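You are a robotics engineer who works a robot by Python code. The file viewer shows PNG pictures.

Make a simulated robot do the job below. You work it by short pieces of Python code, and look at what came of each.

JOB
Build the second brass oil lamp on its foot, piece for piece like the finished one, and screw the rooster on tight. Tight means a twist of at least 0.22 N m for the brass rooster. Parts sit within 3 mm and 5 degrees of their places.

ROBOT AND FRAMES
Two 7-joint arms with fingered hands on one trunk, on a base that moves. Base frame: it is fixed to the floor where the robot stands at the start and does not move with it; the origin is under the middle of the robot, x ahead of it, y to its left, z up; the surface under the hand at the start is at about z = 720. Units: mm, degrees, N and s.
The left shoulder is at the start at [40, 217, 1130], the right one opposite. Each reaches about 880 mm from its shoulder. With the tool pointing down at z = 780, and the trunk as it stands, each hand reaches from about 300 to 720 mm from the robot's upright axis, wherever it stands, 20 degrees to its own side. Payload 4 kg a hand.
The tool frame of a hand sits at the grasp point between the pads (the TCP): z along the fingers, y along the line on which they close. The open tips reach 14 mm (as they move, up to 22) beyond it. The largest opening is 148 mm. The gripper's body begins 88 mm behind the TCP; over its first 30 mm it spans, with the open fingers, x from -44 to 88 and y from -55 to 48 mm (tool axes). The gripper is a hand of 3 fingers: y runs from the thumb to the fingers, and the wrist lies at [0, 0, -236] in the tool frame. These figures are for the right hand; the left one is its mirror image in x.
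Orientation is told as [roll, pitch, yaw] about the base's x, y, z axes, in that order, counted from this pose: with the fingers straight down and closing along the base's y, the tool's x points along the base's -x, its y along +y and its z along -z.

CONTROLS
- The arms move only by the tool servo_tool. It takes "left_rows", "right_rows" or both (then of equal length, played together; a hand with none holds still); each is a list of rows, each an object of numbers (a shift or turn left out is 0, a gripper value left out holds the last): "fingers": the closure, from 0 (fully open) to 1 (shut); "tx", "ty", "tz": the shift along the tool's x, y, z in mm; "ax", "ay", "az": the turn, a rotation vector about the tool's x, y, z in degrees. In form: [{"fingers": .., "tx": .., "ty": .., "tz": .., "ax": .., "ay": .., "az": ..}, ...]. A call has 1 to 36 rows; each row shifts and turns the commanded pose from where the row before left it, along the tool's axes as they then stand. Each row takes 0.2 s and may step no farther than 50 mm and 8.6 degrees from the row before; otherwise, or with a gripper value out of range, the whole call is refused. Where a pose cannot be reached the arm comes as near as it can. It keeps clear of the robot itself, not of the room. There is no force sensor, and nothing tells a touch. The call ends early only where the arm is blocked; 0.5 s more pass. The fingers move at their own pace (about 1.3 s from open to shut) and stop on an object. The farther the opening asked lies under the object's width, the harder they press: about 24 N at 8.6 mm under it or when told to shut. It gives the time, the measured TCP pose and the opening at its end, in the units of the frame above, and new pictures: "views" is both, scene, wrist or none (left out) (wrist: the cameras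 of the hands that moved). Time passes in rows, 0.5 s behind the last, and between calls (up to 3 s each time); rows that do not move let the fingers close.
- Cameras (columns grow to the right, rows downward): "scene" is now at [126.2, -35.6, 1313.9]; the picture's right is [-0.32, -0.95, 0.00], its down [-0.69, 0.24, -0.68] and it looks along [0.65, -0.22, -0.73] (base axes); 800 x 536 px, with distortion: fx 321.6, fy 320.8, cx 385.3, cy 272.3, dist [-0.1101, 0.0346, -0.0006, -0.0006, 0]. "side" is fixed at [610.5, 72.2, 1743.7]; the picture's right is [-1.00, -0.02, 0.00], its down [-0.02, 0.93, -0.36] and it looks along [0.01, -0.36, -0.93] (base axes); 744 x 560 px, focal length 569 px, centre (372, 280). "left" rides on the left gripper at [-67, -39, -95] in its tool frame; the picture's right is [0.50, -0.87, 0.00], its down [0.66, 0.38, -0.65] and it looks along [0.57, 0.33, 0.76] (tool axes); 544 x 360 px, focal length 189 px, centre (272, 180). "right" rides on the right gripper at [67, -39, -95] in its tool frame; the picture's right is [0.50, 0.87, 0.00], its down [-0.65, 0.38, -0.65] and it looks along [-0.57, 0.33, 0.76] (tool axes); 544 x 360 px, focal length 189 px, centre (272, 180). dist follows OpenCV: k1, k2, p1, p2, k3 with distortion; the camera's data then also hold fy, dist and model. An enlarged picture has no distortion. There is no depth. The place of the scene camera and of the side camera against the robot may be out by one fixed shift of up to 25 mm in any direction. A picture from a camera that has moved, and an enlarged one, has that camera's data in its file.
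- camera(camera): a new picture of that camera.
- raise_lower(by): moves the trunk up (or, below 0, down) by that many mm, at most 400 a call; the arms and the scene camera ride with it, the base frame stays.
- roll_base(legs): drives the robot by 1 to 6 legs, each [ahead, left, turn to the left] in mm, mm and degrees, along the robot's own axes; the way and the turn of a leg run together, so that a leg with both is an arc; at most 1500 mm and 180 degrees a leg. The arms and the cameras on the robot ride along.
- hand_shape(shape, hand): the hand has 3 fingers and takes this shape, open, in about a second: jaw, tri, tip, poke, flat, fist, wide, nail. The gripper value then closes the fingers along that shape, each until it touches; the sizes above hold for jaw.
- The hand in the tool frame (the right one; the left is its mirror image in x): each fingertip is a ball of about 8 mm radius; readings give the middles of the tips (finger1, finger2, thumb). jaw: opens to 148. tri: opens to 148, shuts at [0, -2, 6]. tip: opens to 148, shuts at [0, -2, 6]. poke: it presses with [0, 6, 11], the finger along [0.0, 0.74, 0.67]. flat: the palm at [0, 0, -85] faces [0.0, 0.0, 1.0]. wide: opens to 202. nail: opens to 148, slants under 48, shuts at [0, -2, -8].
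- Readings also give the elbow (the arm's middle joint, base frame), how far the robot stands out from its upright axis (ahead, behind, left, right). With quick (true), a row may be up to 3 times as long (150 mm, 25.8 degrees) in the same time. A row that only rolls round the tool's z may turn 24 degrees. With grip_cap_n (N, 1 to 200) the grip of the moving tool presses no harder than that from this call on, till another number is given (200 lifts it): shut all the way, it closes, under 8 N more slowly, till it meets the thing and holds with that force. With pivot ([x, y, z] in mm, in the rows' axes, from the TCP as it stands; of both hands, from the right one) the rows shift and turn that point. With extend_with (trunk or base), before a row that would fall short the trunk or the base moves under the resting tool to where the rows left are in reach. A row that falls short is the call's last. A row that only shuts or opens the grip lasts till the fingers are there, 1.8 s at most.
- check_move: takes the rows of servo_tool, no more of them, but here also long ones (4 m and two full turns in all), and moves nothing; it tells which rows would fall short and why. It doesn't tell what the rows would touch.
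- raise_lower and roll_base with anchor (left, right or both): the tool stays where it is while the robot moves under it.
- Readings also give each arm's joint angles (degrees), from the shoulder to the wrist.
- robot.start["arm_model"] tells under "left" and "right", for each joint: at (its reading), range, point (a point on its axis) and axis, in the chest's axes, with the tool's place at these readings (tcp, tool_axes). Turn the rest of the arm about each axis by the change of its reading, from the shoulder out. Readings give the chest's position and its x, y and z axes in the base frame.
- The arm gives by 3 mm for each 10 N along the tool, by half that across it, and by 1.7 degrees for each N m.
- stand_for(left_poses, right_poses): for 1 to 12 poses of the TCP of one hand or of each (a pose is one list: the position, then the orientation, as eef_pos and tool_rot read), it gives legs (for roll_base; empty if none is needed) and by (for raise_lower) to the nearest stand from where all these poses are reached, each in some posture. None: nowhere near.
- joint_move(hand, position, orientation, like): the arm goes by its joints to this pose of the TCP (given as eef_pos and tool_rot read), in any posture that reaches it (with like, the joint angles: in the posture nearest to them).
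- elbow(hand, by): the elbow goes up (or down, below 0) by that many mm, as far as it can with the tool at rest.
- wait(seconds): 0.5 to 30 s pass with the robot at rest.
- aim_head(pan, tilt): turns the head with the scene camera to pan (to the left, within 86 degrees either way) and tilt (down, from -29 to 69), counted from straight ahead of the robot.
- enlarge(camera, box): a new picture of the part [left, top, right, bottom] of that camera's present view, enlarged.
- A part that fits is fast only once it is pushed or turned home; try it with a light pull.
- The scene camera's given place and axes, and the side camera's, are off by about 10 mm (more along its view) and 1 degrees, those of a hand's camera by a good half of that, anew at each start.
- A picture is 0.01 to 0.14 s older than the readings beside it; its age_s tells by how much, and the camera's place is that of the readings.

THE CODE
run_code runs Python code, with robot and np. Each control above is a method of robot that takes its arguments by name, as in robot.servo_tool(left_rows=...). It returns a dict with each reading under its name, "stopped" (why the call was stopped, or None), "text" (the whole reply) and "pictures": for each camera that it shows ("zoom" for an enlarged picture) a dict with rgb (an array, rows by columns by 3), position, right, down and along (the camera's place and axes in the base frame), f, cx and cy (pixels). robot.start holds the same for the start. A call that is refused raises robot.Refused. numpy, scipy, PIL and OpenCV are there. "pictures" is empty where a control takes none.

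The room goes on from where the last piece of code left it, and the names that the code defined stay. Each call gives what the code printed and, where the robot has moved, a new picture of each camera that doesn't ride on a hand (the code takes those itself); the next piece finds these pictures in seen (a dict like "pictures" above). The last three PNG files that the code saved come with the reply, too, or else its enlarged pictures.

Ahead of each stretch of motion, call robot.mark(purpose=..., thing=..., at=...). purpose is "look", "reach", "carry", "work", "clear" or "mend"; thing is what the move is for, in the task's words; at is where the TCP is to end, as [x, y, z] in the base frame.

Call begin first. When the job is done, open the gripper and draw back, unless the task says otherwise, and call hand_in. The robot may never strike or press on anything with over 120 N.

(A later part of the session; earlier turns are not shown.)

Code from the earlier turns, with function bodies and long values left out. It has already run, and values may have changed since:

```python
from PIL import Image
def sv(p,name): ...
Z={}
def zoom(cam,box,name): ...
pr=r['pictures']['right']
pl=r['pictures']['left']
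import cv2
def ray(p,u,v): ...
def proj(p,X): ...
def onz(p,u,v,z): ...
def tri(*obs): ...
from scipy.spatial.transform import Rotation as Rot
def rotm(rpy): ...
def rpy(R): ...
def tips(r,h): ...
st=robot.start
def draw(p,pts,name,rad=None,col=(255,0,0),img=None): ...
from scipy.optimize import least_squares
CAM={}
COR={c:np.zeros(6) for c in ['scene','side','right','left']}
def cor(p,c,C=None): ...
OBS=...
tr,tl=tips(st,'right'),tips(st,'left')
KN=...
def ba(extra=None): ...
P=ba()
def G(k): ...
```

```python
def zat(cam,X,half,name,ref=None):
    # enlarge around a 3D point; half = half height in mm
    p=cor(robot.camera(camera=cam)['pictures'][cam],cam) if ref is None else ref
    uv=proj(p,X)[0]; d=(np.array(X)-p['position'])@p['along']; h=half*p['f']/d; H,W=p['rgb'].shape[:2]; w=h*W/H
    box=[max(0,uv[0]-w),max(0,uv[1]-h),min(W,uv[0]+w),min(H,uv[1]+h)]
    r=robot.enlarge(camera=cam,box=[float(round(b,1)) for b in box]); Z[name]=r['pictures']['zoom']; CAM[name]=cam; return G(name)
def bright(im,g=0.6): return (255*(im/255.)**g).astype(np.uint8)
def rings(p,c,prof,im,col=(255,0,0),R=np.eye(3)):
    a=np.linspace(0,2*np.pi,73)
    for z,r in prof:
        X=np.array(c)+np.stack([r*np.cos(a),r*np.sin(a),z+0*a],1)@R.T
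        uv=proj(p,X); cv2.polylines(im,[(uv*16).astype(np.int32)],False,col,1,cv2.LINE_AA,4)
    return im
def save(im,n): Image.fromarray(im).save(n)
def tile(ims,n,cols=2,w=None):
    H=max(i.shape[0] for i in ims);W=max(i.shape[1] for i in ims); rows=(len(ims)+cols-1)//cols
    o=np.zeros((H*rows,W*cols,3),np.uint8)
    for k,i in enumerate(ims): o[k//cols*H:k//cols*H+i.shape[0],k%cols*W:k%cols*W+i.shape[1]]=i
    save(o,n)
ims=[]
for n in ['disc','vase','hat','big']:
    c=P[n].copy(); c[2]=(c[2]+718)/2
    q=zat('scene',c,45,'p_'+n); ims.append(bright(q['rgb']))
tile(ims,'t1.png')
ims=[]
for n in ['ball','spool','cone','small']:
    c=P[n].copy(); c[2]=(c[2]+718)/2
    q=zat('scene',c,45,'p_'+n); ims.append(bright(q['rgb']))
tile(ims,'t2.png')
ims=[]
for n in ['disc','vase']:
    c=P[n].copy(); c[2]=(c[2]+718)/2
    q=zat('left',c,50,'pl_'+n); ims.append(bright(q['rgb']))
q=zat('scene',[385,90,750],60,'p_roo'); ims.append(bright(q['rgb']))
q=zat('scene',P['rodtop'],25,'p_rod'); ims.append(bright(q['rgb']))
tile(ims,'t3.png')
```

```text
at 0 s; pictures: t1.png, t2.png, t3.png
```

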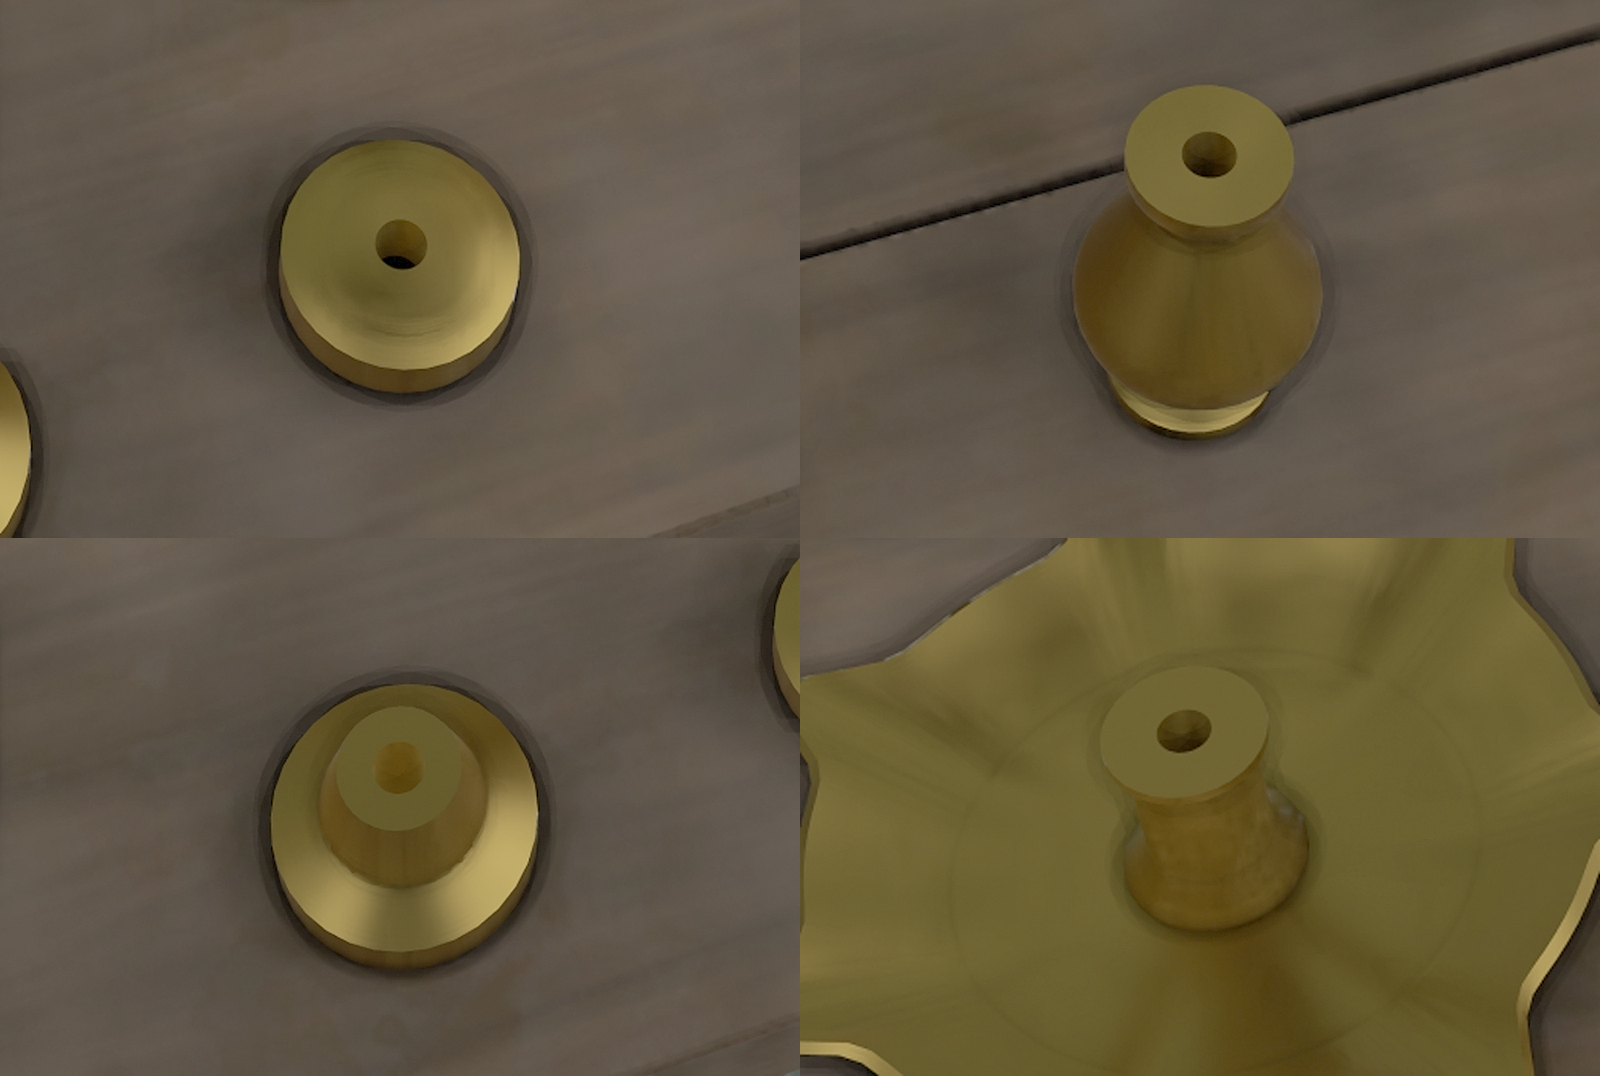

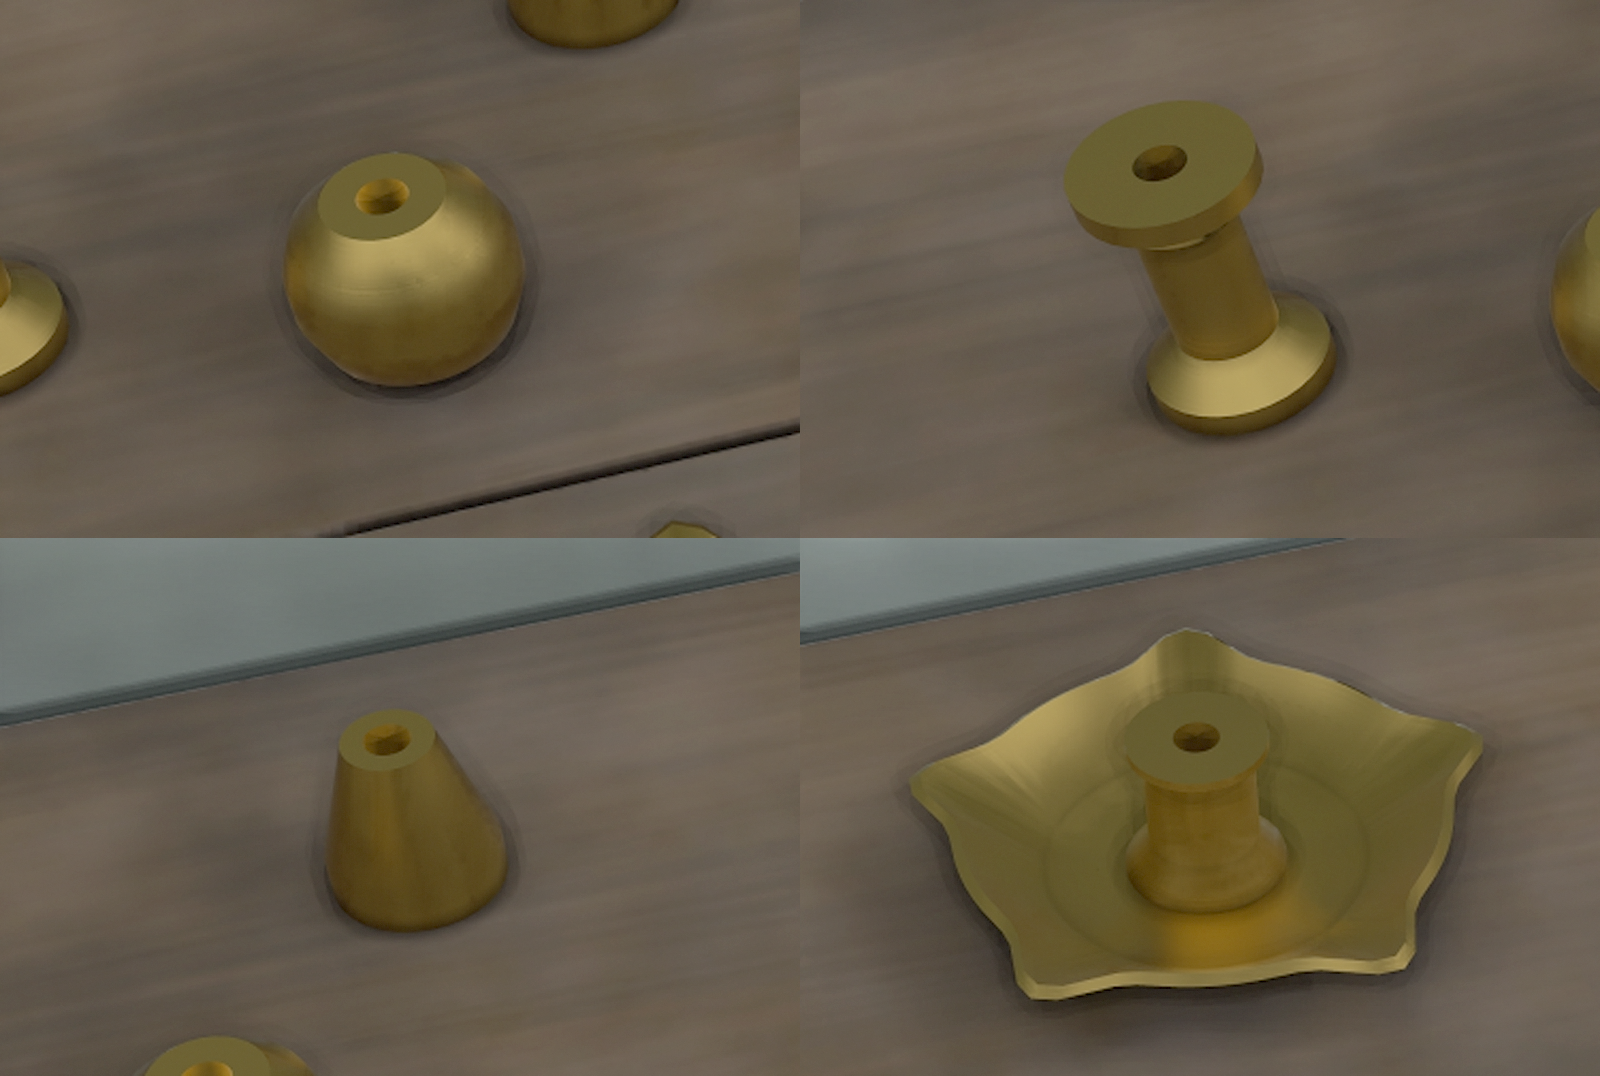

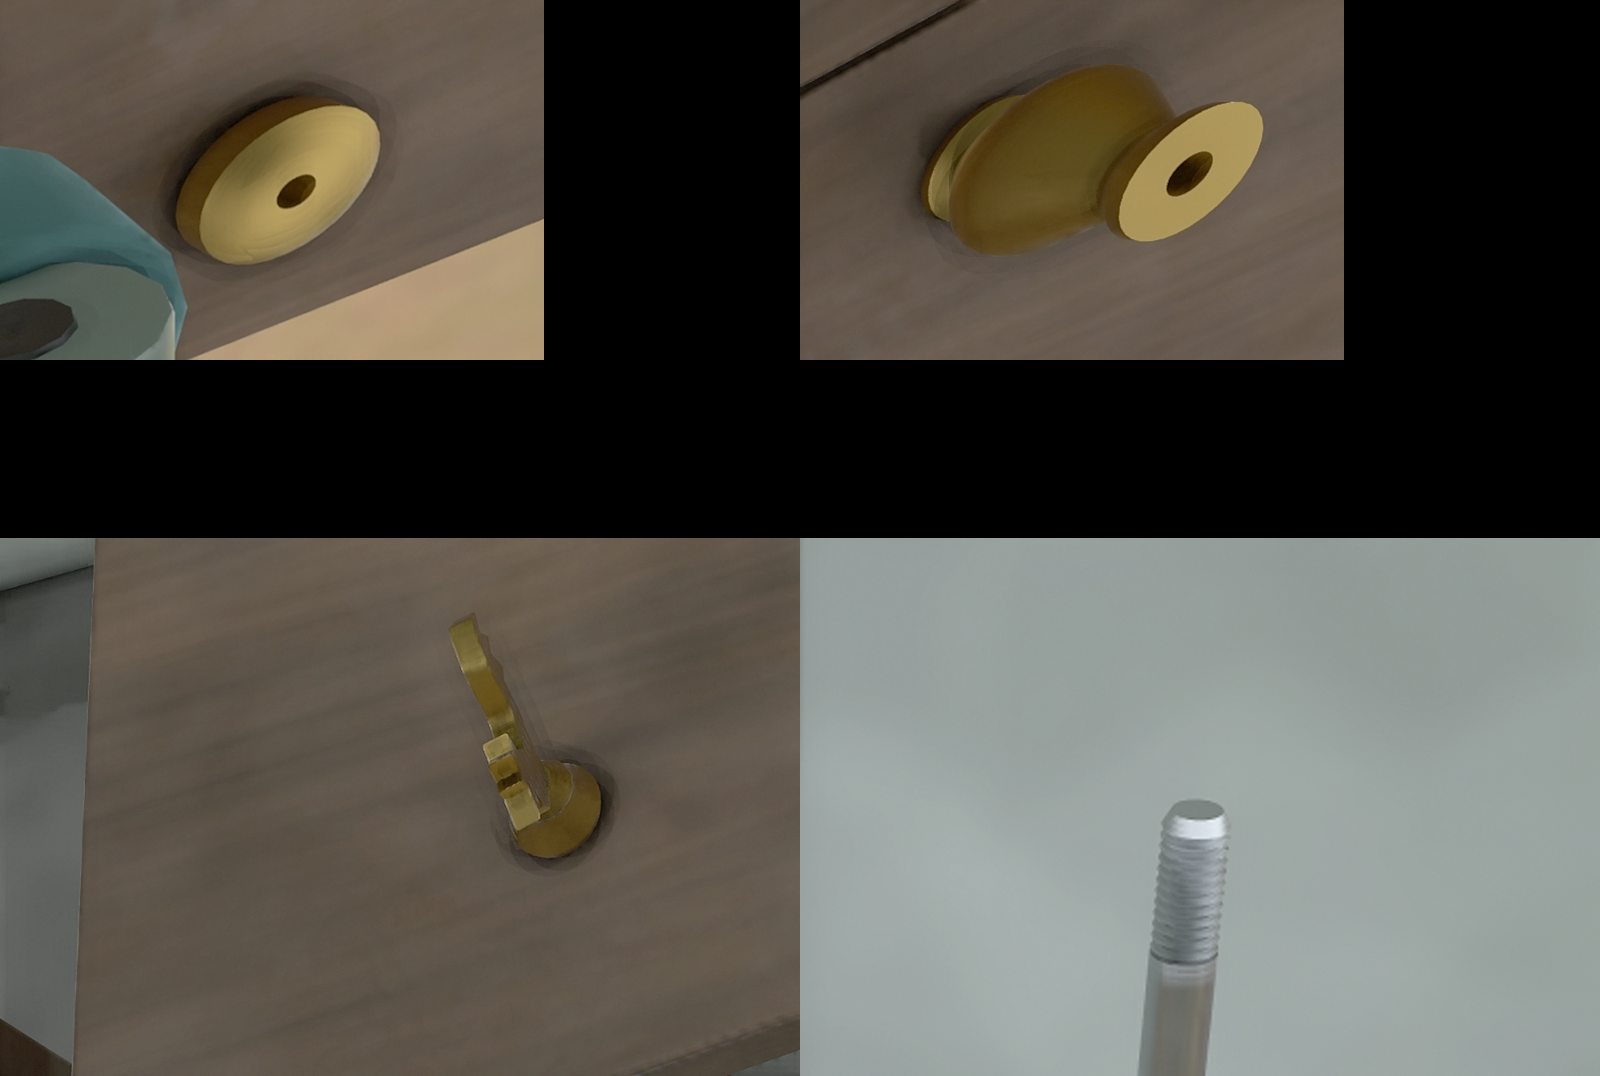

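```python
def circ(k,xy,pts,z0=740):
    p=G(k) if isinstance(k,str) else k
    def f(x): return [np.linalg.norm(onz(p,u,v,x[0])[:2]-np.array(xy[:2]))-x[1] for u,v in pts]
    s=least_squares(f,[z0,15]); return s.x.round(1),np.round(s.fun,1)
def ax(k,u,v,n): return onz(G(k),u,v,P[n][2])
a=ax('p_disc',401,244,'disc'); print('disc',a.round(1),'hole',circ('p_disc',a,[(375,244),(427,244),(401,219),(401,269)]),'rim',circ('p_disc',a,[(281,255),(520,255),(400,140),(400,369)]),'bot',circ('p_disc',a,[(400,393),(320,362),(485,357)]))
a=ax('p_vase',409,154,'vase'); print('vase',a.round(1),'hole',circ('p_vase',a,[(382,154),(436,154),(409,131),(409,177)],780),'top',circ('p_vase',a,[(325,155),(494,155),(409,85),(409,226)],780),'belly',circ('p_vase',a,[(274,292),(522,292),(398,408)]),'bot',circ('p_vase',a,[(392,440),(312,392),(470,398)]))
a=ax('p_hat',399,767-538,'hat'); print('hat',a.round(1),'top',circ('p_hat',a,[(336,229),(461,229),(399,168),(399,293)]),'colbase',circ('p_hat',a,[(320,267),(488,262),(403,349)]),'rim',circ('p_hat',a,[(271,282),(538,280),(403,146),(403,413)]),'bot',circ('p_hat',a,[(405,431),(320,400),(490,400)]))
a=ax('p_big',384,731-538,'big'); print('big',a.round(1),'top',circ('p_big',a,[(301,200),(468,185),(384,128),(384,259)]),'base',circ('p_big',a,[(324,330),(508,315),(415,392)]),'floor',circ('p_big',a,[(150,360),(679,305),(450,110)]))
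a=ax('p_ball',382,196,'ball'); print('ball',a.round(1),'top',circ('p_ball',a,[(319,203),(446,189),(382,153),(382,239)]),'eq',circ('p_ball',a,[(285,275),(524,268)]))
a=ax('p_spool',360,162,'spool'); print('spool',a.round(1),'top',circ('p_spool',a,[(265,180),(455,150),(370,100),(350,226)],770),'toplow',circ('p_spool',a,[(272,205),(463,168),(345,245)],770),'colbase',circ('p_spool',a,[(376,338),(477,318),(420,359)]),'rim',circ('p_spool',a,[(347,380),(531,335),(430,415)]),'bot',circ('p_spool',a,[(350,400),(536,355),(430,433)]))
a=ax('p_cone',386,740-538,'cone'); print('cone',a.round(1),'top',circ('p_cone',a,[(339,208),(435,196),(386,172),(386,232)]),'bot',circ('p_cone',a,[(328,340),(507,325),(410,394)]))
a=ax('p_small',396,737-538,'small'); print('small',a.round(1),'top',circ('p_small',a,[(325,203),(468,197),(396,153),(396,246)]),'base',circ('p_small',a,[(328,328),(487,322),(407,375)]))
q=G('p_rod'); d=(P['rodtop']-q['position'])@q['along']; print('rod dia',68*d/q['f'],'thread len',onz(q,384,420,1080))
q=zat('scene',[478,-455,815],60,'f_low'); im1=bright(q['rgb'])
q=zat('scene',[614,-285,750],70,'f_foot'); im2=bright(q['rgb'])
tile([im1,im2],'t1.png')
```

```text
disc [ 366.8 -180.5  734.6] hole (array([734.6,   4.5]), array([ 0.,  0., -0., -0.])) rim (array([731.4,  20.9]), array([-0. ,  0.2, -0.1, -0.1])) bot (array([720.2,  20.5]), array([-0.1,  0.1, -0. ]))
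vase [ 464.7 -205.4  784.6] hole (array([784.7,   4.5]), array([-0., -0.,  0.,  0.])) top (array([784.5,  13.9]), array([-0.1,  0.1, -0. , -0. ])) belly (array([740.9,  21.6]), array([-0.5,  0.4,  0.1])) bot (array([719.6,  15.3]), array([ 0. , -0.2,  0.1]))
hat [364.4 -86.4 748.7] top (array([748.4,  10.9]), array([ 0.1, -0.1,  0. ,  0. ])) colbase (array([733. ,  14.9]), array([-0.1,  0.2, -0. ])) rim (array([727.6,  23.9]), array([ 0. ,  0.1, -0. , -0.1])) bot (array([716.1,  23.2]), array([-0.2, -0.1,  0.3]))
big [595.1 -40.  758.4] top (array([758.5,  13.9]), array([-0.2,  0. ,  0.1,  0.1])) base (array([723.3,  15.9]), array([ 0.1, -0.1,  0. ])) floor (array([724.2,  45.5]), array([-0.1,  0. ,  0. ]))
ball [752.6  -3.7 754.5] top (array([754.6,  10.9]), array([-0.2,  0.1,  0.1,  0. ])) eq (array([736.1,  21. ]), array([0., 0.]))
spool [778.3  72.8 770.3] top (array([770.2,  15.8]), array([-0.1, -0. ,  0.1,  0.1])) toplow (array([765.9,  15.9]), array([-0.,  0., -0.])) colbase (array([730.4,   8.8]), array([ 0.1, -0.2,  0.1])) rim (array([723.4,  16.1]), array([ 0., -0.,  0.])) bot (array([719.6,  16.6]), array([ 0.4, -0.6,  0.2]))
cone [837.1 -47.4 752. ] top (array([752. ,   8.9]), array([-0.2,  0.2, -0. , -0.1])) bot (array([718.6,  17.2]), array([ 0.2, -0.3,  0.1]))
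small [ 807.  -194.1  754.5] top (array([754.5,  13.8]), array([-0.2, -0. ,  0.1,  0.1])) base (array([723.3,  15.6]), array([-0.2,  0.3, -0. ]))
rod dia 7.678629120115381 thread len [ 623.76960799 -289.56305771 1080.        ]
at 0 s; pictures: t1.png
```

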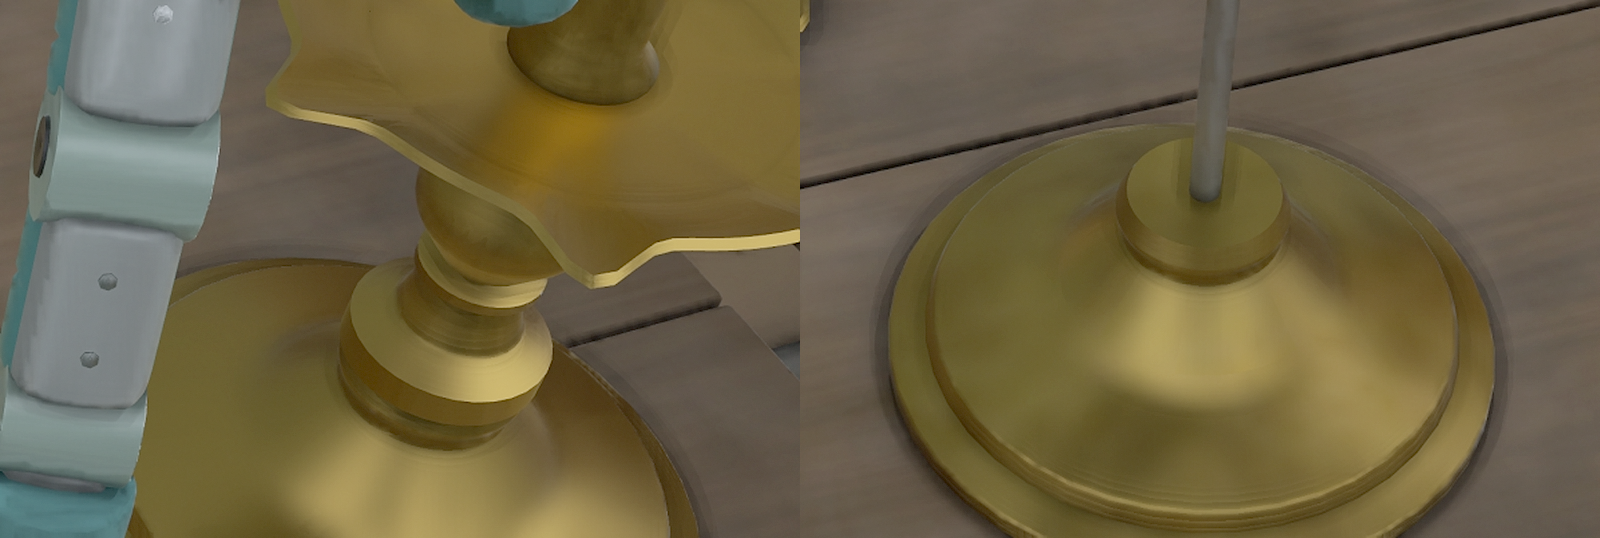

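```python
PROF={'hat':[(0,24),(8.5,24),(14,15),(30,11)],'vase':[(0,15),(2,15),(7,11.5),(14,18),(22,21.5),(34,18),(46,12.5),(54,10.5),(62,14),(66,14)],
'big':[(5,16),(14,12),(32,11.5),(38,14),(40,14)],'ball':[(0,11),(9,19),(18,21),(27,19),(36,11)],'spool':[(0,16),(4.5,16),(11.5,9),(40.5,9),(47.5,16),(52,16)],
'small':[(5,16),(14,12),(28,11.5),(34,14),(36,14)],'disc':[(0,21),(12.5,21),(16,5)],'cone':[(0,17),(34,9)]}
H={k:v[-1][0] for k,v in PROF.items()}
ORDER=['hat','vase','big','ball','spool','small','disc','cone']
ZT=718.5
# axis of the finished lamp: rim of the hat-like piece and hub bases
def fitc(obs,c0):
    def f(x): return [np.linalg.norm(onz(G(k),u,v,x[2])[:2]-x[:2])-x[3] for k,pts in obs for u,v in pts]
    s=least_squares(f,c0); return s.x.round(1),np.round(s.fun,1)
print('foot new',fitc([('f_foot',[(90,345),(694,340),(400,125),(200,495),(600,500)]),('d4',[(221,385),(510,385),(366,247),(366,519)])],[614,-284,725,80]))
print('foot old',fitc([('s3',[(420,405),(300,500),(200,478),(350,297),(200,255)]),('d7',[(152,420),(508,430),(200,530),(470,520),(200,312)])],[478,-455,725,80]))
print('hub',fitc([('f_low',[(508,45),(660,70),(590,104),(540,92)]),('d7',[(340,238),(419,238),(380,271)])],[478,-455,880,16]))
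```

```text
foot new (array([ 614.8, -284.3,  727.2,   79.9]), array([ 0.5,  1.8, -2.1, -2.1, -1.7,  1.1,  1.1, -0. ,  1.5]))
foot old (array([ 475.7, -481.4,  721.7,   81.1]), array([-0.3, -0.9,  0.8,  0.2, -0.5, -0.3,  1.6,  0.7, -1.4,  0.2]))
hub (array([ 475. , -479.7,  878.6,   15.9]), array([-0.1,  0.3, -0.8,  1.1, -0.2, -0.1, -0.2]))
at 0 s; pictures: none, as the robot has not moved
```

```python
OLD=np.array([475.,-480.]); SEAT={}; z=779
for n in ORDER: SEAT[n]=z; z+=H[n]
print(SEAT,z)
ims=[]
for cam,zc,h,nm in [('scene',830,75,'o1'),('scene',960,65,'o2'),('scene',1080,65,'o3'),('side',1060,65,'o4')]:
    q=zat(cam,[*OLD,zc],h,nm); im=bright(q['rgb'])
    for i,n in enumerate(ORDER): rings(q,[*OLD,SEAT[n]],PROF[n],im,[(255,0,0),(0,120,255)][i%2])
    ims.append(im)
tile(ims,'t1.png')
tile([bright(Z[k]['rgb']) for k in ['o1','o2','o3','o4']],'t2.png')
```

```text
{'hat': 779, 'vase': 809, 'big': 875, 'ball': 915, 'spool': 951, 'small': 1003, 'disc': 1039, 'cone': 1055} 1089
at 0 s; pictures: t1.png, t2.png
```

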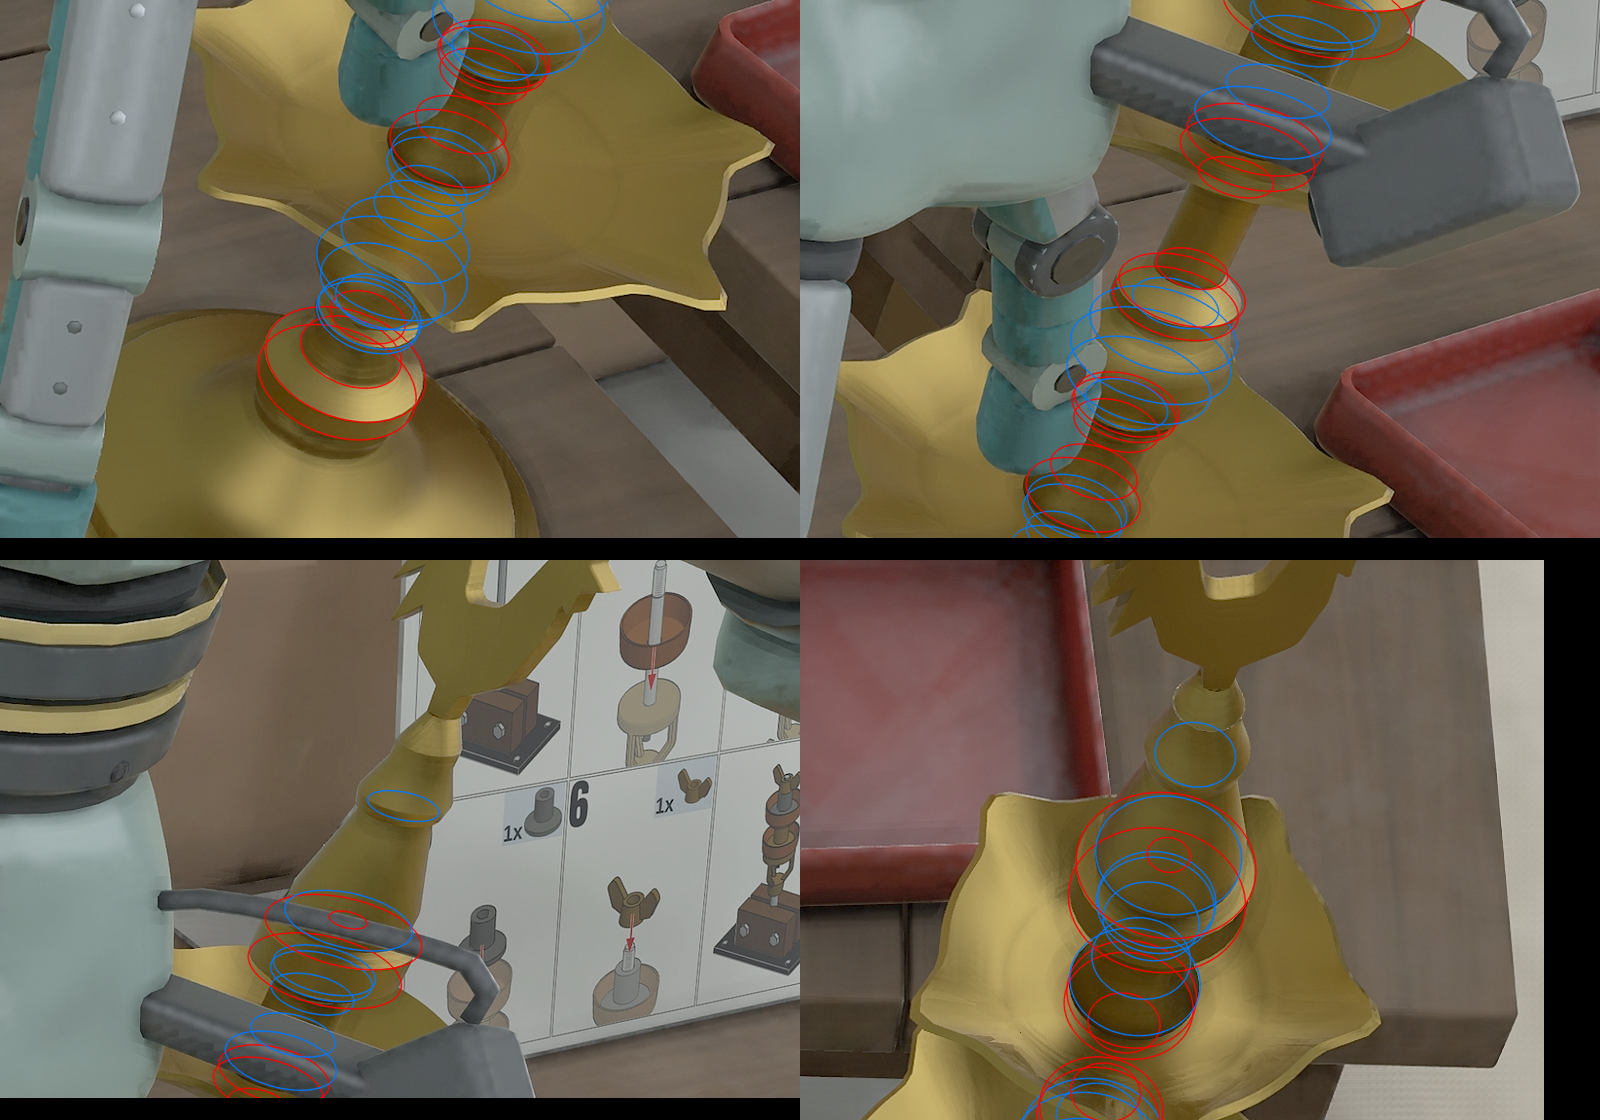

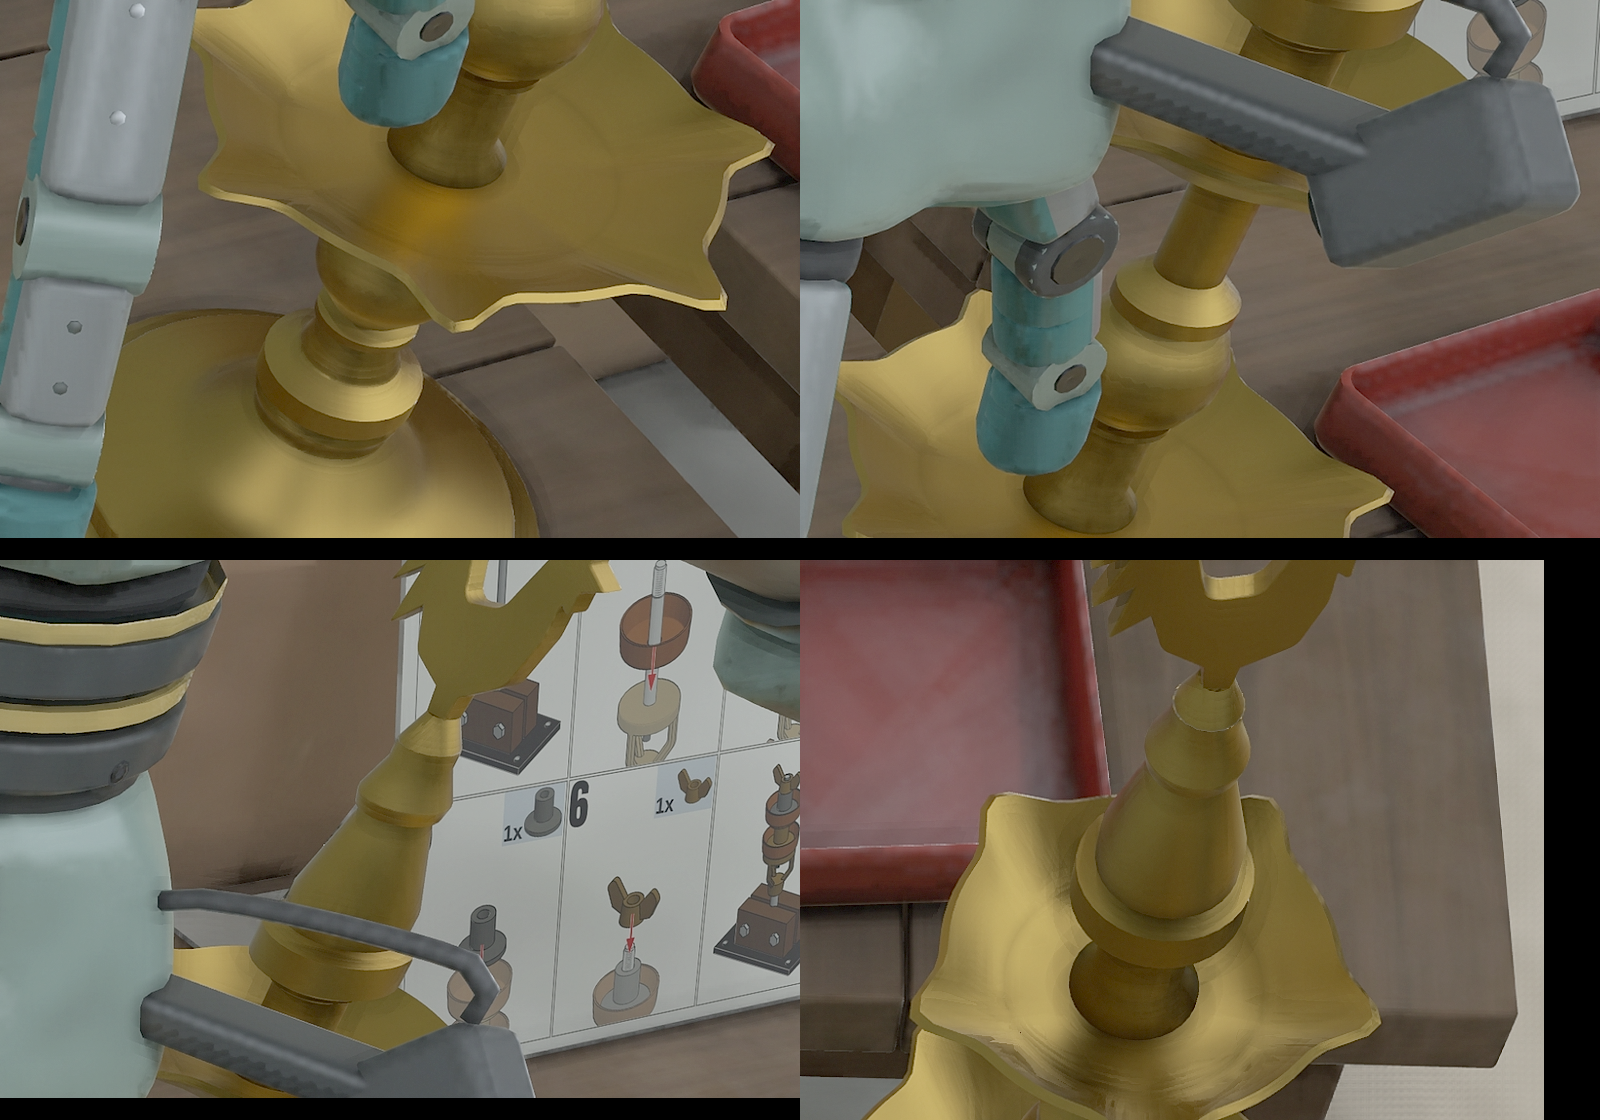

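```python
S=cor(robot.start['pictures']['side'],'side'); SC=cor(robot.start['pictures']['scene'],'scene')
for uv in [(530,154),(548,380),(562,555),(244,146),(190,550)]: print('side',uv,onz(S,*uv,ZT).round(0))
for uv in [(602,343),(217,477),(218,241),(200,485)]: print('scene',uv,onz(SC,*uv,ZT).round(0))
PR=cor(pr,'right');PL=cor(pl,'left')
def grid(p,name,sc=2):
    im=bright(p['rgb'],0.5); im=cv2.resize(im,None,fx=sc,fy=sc,interpolation=cv2.INTER_CUBIC); q=dict(p); 
    for k in ['f','cx','cy']: q[k]=p[k]*sc
    for z,r,col in [(718,100,(255,0,0)),(718,140,(0,255,0)),(250,276,(0,120,255)),(400,140,(255,255,0)),(1000,140,(255,0,255))]:
        a=np.linspace(-np.pi/2,np.pi/2,37); X=np.stack([r*np.cos(a),r*np.sin(a),z+0*a],1); ok=((X-q['position'])@q['along'])>30
        if ok.sum()>1: cv2.polylines(im,[proj(q,X[ok]).astype(np.int32)],False,col,1,cv2.LINE_AA)
    save(im,name)
grid(PR,'t1.png');grid(PL,'t2.png');grid(S,'t3.png',1.5)
```

```text
side (530, 154) [ 305. -612.  718.]
side (548, 380) [ 312. -143.  718.]
side (562, 555) [316. 137. 718.]
side (244, 146) [ 899. -621.  718.]
side (190, 550) [908. 141. 718.]
scene (602, 343) [ 306. -609.  718.]
scene (217, 477) [313. 180. 718.]
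scene (218, 241) [925. 179. 718.]
scene (200, 485) [309. 207. 718.]
at 0 s; pictures: t1.png, t2.png, t3.png
```

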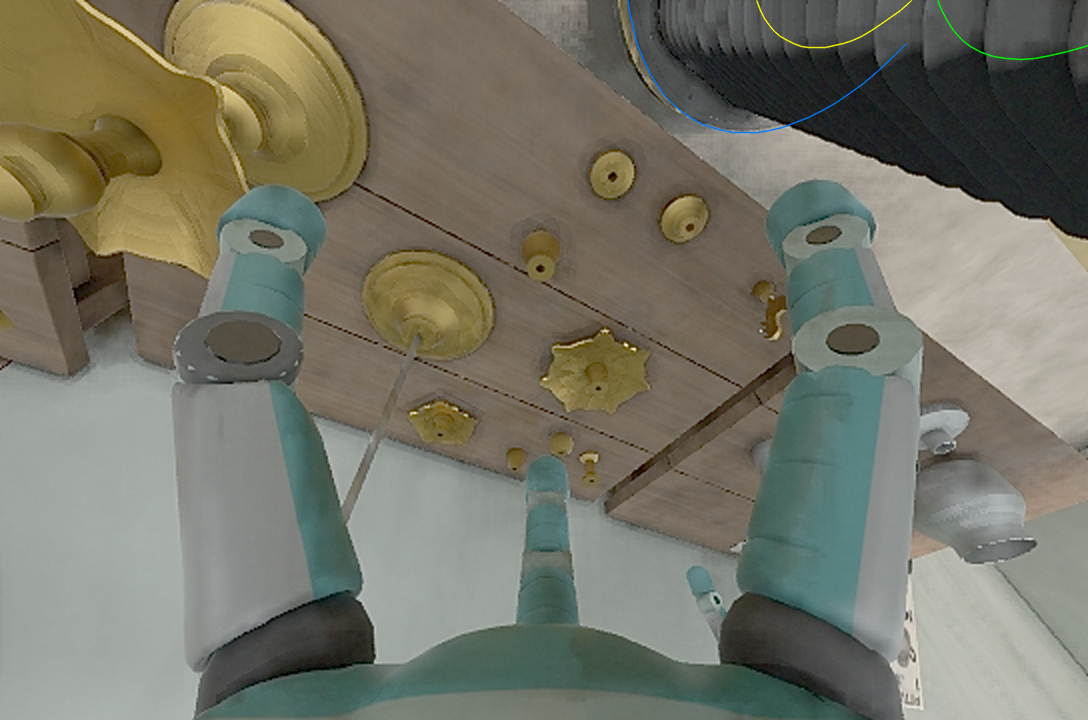

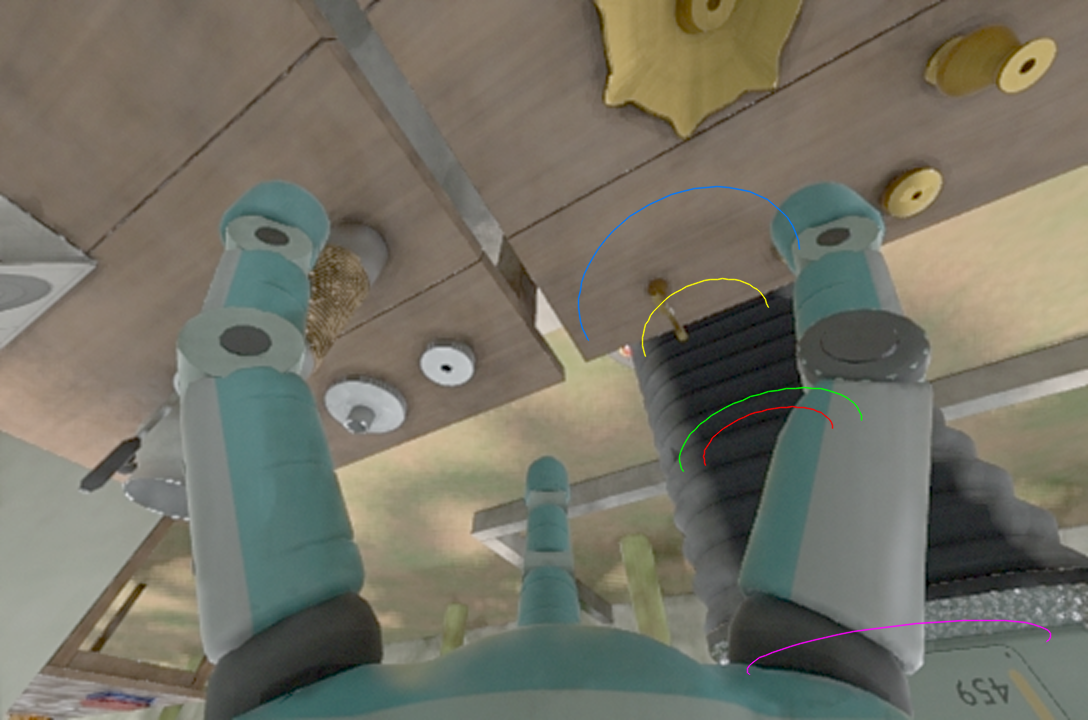

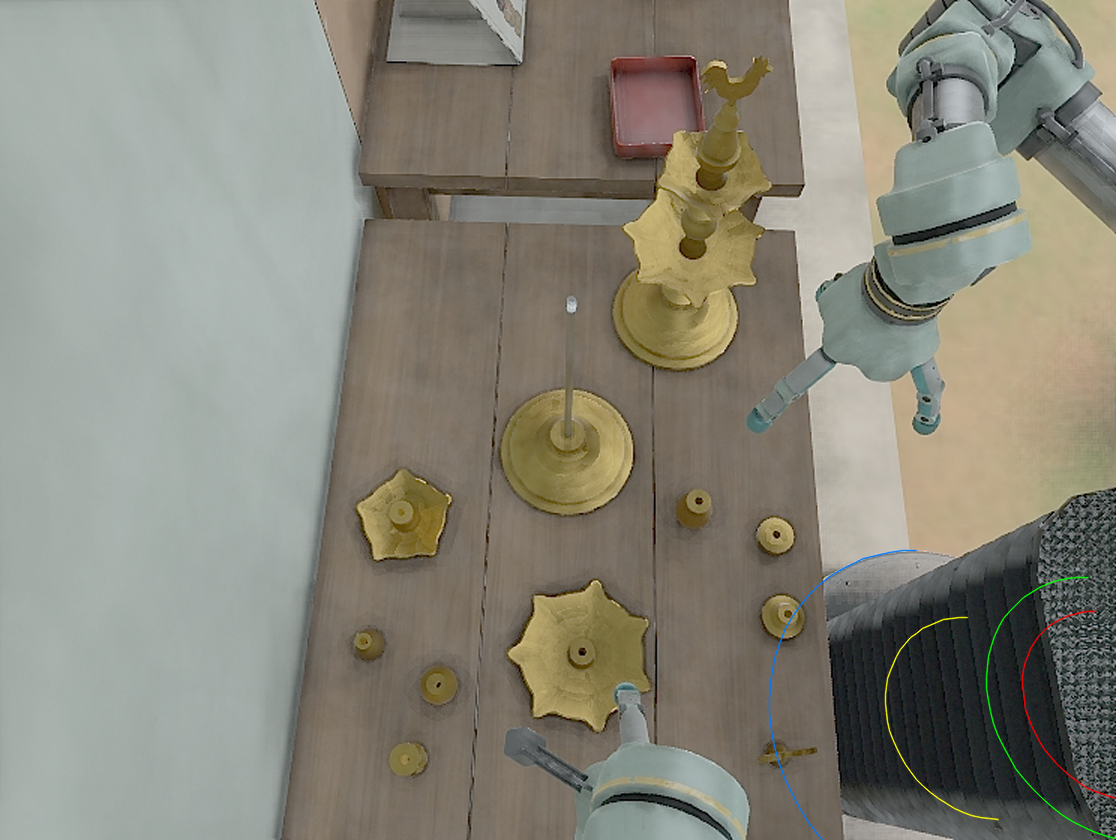

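```python
for z in [880,920,960]:
    print(z,[onz(SC,*uv,z)[:2].round(0).tolist() for uv in [(160,525),(240,476),(330,449),(405,428),(450,432),(490,460),(525,505)]])
    print('   ',[onz(S,*uv,z)[:2].round(0).tolist() for uv in [(740,327),(712,333),(694,350),(692,400),(700,470),(715,550)]])
AM=st['arm_model']
def fk(h,q,full=False):
    m=AM[h]; R=np.eye(3); t=np.zeros(3); pts=[]
    for i in range(7):
        p=np.array(m['point'][i]); a=np.array(m['axis'][i]); a=a/np.linalg.norm(a); pts.append(R@p+t)
        Ri=Rot.from_rotvec(a*np.radians(q[i]-m['at'][i])).as_matrix(); t=R@(p-Ri@p)+t; R=R@Ri
    tcp=R@np.array(m['tcp'])+t; Rt=R@np.array(m['tool_axes']).T
    return (tcp,Rt,np.array(pts)) if full else (tcp,Rt)
def ik(h,pos,R,chest,q0):
    cp,hd=chest; Rc=Rot.from_euler('z',hd,degrees=True).as_matrix(); p=Rc.T@(np.array(pos)-cp); Rr=Rc.T@R
    rg=np.array(AM[h]['range'])
    def f(q):
        t,Rt=fk(h,q); return np.concatenate([t-p,Rot.from_matrix(Rt@Rr.T).as_rotvec()*300,(q-q0)*0.01])
    s=least_squares(f,np.clip(q0,rg[:,0]+4,rg[:,1]-4),bounds=(rg[:,0]+3,rg[:,1]-3)); t,Rt,pts=fk(h,s.x,True)
    return s.x,np.linalg.norm(s.fun[:6]),pts@Rc.T+cp
def tilt(az,th):
    # fingers lean by th from straight down toward azimuth az; thumb on the low side
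    a=np.radians(az);t=np.radians(th); hh=np.array([np.cos(a),np.sin(a),0]); z=np.sin(t)*hh+np.array([0,0,-np.cos(t)]); y=np.cos(t)*hh+np.array([0,0,np.sin(t)])
    return np.stack([np.cross(y,z),y,z],1)
print(rpy(tilt(0,25)),rpy(tilt(90,0)))
ROD=np.array([614.4,-284.6])
def trial(base,hd,zc=1132):
    ch=(np.array([base[0]+4.6,base[1]-1.5,zc]),hd); q=np.array(AM['left']['at'])
    for n,pos,az,th in [('mid',[480,0,850],30,15),('hat',[364,-86,750],-20,25),('rodtop',[*ROD,1140],0,26),('rodlow',[*ROD,810],0,26),('vase',[464,-205,775],-10,28),('big',[595,-40,755],0,27),('ball',[752,-3,750],0,28),('spool',[778,73,770],0,26),('small',[807,-194,750],-10,25),('cone',[837,-47,745],0,20),('disc',[367,-180,735],0,0),('rodv',[*ROD,1115],0,0),('roo',[385,90,775],0,0),('rodroo',[*ROD,1165],0,0)]:
        q,e,pts=ik('left',pos,tilt(az,th),ch,q); print(n,round(e,1),q.round(0),'elbow',pts[3].round(0))
trial((85,-130),-15)
```

```text
880 [[236.0, 179.0], [259.0, 91.0], [257.0, -19.0], [251.0, -115.0], [227.0, -168.0], [180.0, -199.0], [123.0, -213.0]]
    [[59.0, -197.0], [104.0, -187.0], [137.0, -159.0], [154.0, -84.0], [160.0, 13.0], [160.0, 115.0]]
920 [[227.0, 158.0], [248.0, 78.0], [246.0, -21.0], [241.0, -109.0], [219.0, -157.0], [176.0, -185.0], [125.0, -198.0]]
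    [[86.0, -185.0], [129.0, -175.0], [160.0, -149.0], [176.0, -77.0], [182.0, 16.0], [182.0, 112.0]]
960 [[218.0, 137.0], [237.0, 65.0], [235.0, -24.0], [230.0, -103.0], [211.0, -146.0], [172.0, -171.0], [126.0, -182.0]]
    [[113.0, -172.0], [153.0, -163.0], [183.0, -138.0], [198.0, -70.0], [204.0, 18.0], [203.0, 110.0]]
[ 25.   0. -90.] [ 0.00000000e+00  0.00000000e+00 -3.50835465e-15]
mid 10.3 [  89.   46. -102.  141. -147.  116.  -77.] elbow [ 509.  232. 1118.]
hat 65.4 [  96.   -9. -144.  141. -161.   88.  -46.] elbow [ 507.  -98. 1145.]
rodtop 0.0 [ 127.    4. -104.   81. -110.  104. -125.] elbow [ 466.   -9. 1346.]
rodlow 0.0 [  92.    4. -114.   92. -140.   87.  -94.] elbow [ 534.  -30. 1134.]
vase 0.0 [  94.    3. -128.  129. -161.   97.  -66.] elbow [ 533.  -33. 1136.]
big 0.0 [  98.   33. -139.  124. -161.   74.  -74.] elbow [ 535.  162. 1153.]
ball 0.0 [  96.   36. -135.   91. -137.   50.  -99.] elbow [ 531.  177. 1141.]
spool 0.0 [  99.   43. -137.   86. -123.   45. -117.] elbow [ 512.  223. 1152.]
small 0.0 [  86.    9. -125.   52. -107.   52. -135.] elbow [ 540.    5. 1091.]
cone 0.0 [  86.   22. -123.   50. -100.   55. -146.] elbow [ 545.   87. 1090.]
disc 0.0 [  81.   12. -116.  127. -140.   88.  -70.] elbow [ 538.   23. 1060.]
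rodv 0.0 [ 117.    1.  -99.   54. -106.  123. -154.] elbow [ 490.  -41. 1292.]
roo 37.9 [  33.   69.  -58.  141. -149.  110. -134.] elbow [ 361.  365. 1010.]
rodroo 0.0 [ 118.   -3.  -92.   43. -121.  139. -169.] elbow [ 476.  -63. 1302.]
at 0 s; pictures: none, as the robot has not moved
```

```python
def trialR(base,hd,zc=1132,azr=-10):
    ch=(np.array([base[0]+4.6,base[1]-1.5,zc]),hd); q=np.array(AM['right']['at']); print(base,hd,zc)
    for n,pos,az,th in [('mid',[440,-60,900],70,10),('hat',[364,-86,750],60,25),('mid',[480,-150,1000],30,25),('rodtop',[*ROD,1140],azr,26),('rodlow',[*ROD,810],azr,26),('vase',[464,-205,775],10,28),('big',[595,-40,755],10,27),('ball',[752,-3,750],10,28),('spool',[778,73,770],10,26),('small',[807,-194,750],-10,25),('cone',[837,-47,745],0,22),('mid',[500,-150,900],20,10),('disc',[367,-180,735],30,0),('rodv',[*ROD,1115],0,0),('roo',[385,90,775],90,0),('rodroo',[*ROD,1165],30,0)]:
        q,e,pts=ik('right',pos,tilt(az,th),ch,q); print('  ',n,round(e,1),q.round(0),'elbow',pts[3].round(0))
trialR((50,110),15)
trialR((45,100),22)
r=robot.stand_for(right_poses=[[837,-47,745,*rpy(tilt(0,22))],[364,-86,750,*rpy(tilt(60,25))],[*ROD,1165,0,0,0],[778,73,770,*rpy(tilt(10,26))],[385,90,775,0,0,0]]); print(r['text'])
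```

```text
(50, 110) 15 1132
   mid 2.3 [  60.   66.  -53.  141. -132.  117.  156.] elbow [ 379. -364. 1062.]
   hat 27.9 [ -25.   40.   12.  141. -157.  105.  128.] elbow [ 121. -346.  868.]
   mid 0.0 [  29.   68.    9.  141. -145.  143.  161.] elbow [ 319. -398. 1031.]
   rodtop 0.0 [ 101.   75.  -59.  100. -161.  148.  163.] elbow [ 346. -395. 1168.]
   rodlow 45.3 [   3.   56.   14.  104. -161.  108.  169.] elbow [ 265. -378.  936.]
   vase 26.2 [ -29.   45.   29.  137. -161.  100.  169.] elbow [ 121. -376.  902.]
   big 91.1 [  18.   44.  -14.  109. -161.  102.  169.] elbow [ 317. -300.  883.]
   ball 57.7 [  48.   31.  -36.   68. -161.   89.  169.] elbow [ 439. -192.  936.]
   spool 58.7 [  63.   18.  -45.   46. -161.   88.  169.] elbow [483. -94. 987.]
   small 36.9 [  57.   35.  -32.   40. -161.   82.  169.] elbow [ 459. -212.  984.]
   cone 15.0 [  73.   12.  -37.    5. -161.   67.  169.] elbow [ 501.  -54. 1047.]
   mid 253.6 [  88.   30.  -77.    5. -150.  141.   95.] elbow [ 506. -157. 1125.]
   disc 286.2 [  55.   34.  -61.    5. -138.  118.   91.] elbow [ 452. -197.  959.]
   rodv 0.0 [ 121.   65.  -93.   74. -156.  161.  133.] elbow [ 378. -359. 1221.]
   roo 0.0 [  59.   31.  -80.  133. -161.  128.  156.] elbow [ 461. -175.  964.]
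   rodroo 0.0 [ 135.   60. -110.   66. -147.  158.  101.] elbow [ 373. -341. 1271.]
(45, 100) 22 1132
   mid 16.8 [  36.   66.  -24.  141. -140.  132.  146.] elbow [ 396. -349. 1019.]
   hat 37.4 [ -30.   28.   26.  141. -161.  114.  116.] elbow [ 108. -311.  844.]
   mid 11.7 [  13.   68.   31.  141. -154.  157.  149.] elbow [ 343. -386. 1014.]
   rodtop 0.0 [ -42.   96.   82.  104. -153.  143.  169.] elbow [ 343. -404. 1178.]
   rodlow 45.2 [ -12.   55.   31.  108. -161.  109.  169.] elbow [ 265. -380.  932.]
   vase 24.6 [ -39.   39.   39.  139. -161.   99.  169.] elbow [ 118. -373.  904.]
   big 94.1 [   7.   45.   -1.  113. -161.  102.  169.] elbow [ 317. -305.  878.]
   ball 63.9 [  42.   38.  -28.   74. -161.   91.  169.] elbow [ 446. -204.  927.]
   spool 67.7 [  58.   27.  -40.   54. -161.   92.  169.] elbow [ 495. -115.  975.]
   small 44.1 [  48.   44.  -23.   49. -161.   86.  169.] elbow [ 460. -233.  970.]
   cone 31.0 [  66.   24.  -37.   23. -161.   78.  169.] elbow [ 512.  -93. 1014.]
   mid 0.0 [  11.   68.    6.  136. -157.  143.  169.] elbow [ 343. -383. 1006.]
   disc 11.9 [ -36.   59.   15.  141. -161.  115.  169.] elbow [ 205. -413.  966.]
   rodv 0.0 [ -24.  111.   41.   79. -126.  138.  152.] elbow [ 365. -367. 1257.]
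   roo 101.8 [-63. 144.  34. 129. -94.  47. 169.] elbow [ 502. -168. 1248.]
   rodroo 0.0 [-12. 133.   0.  71. -82. 112. 122.] elbow [ 337. -304. 1370.]
legs: [[0.0, 0.0, 60.0]]
by: 100.0
at 0 s; pictures: scene, side
```

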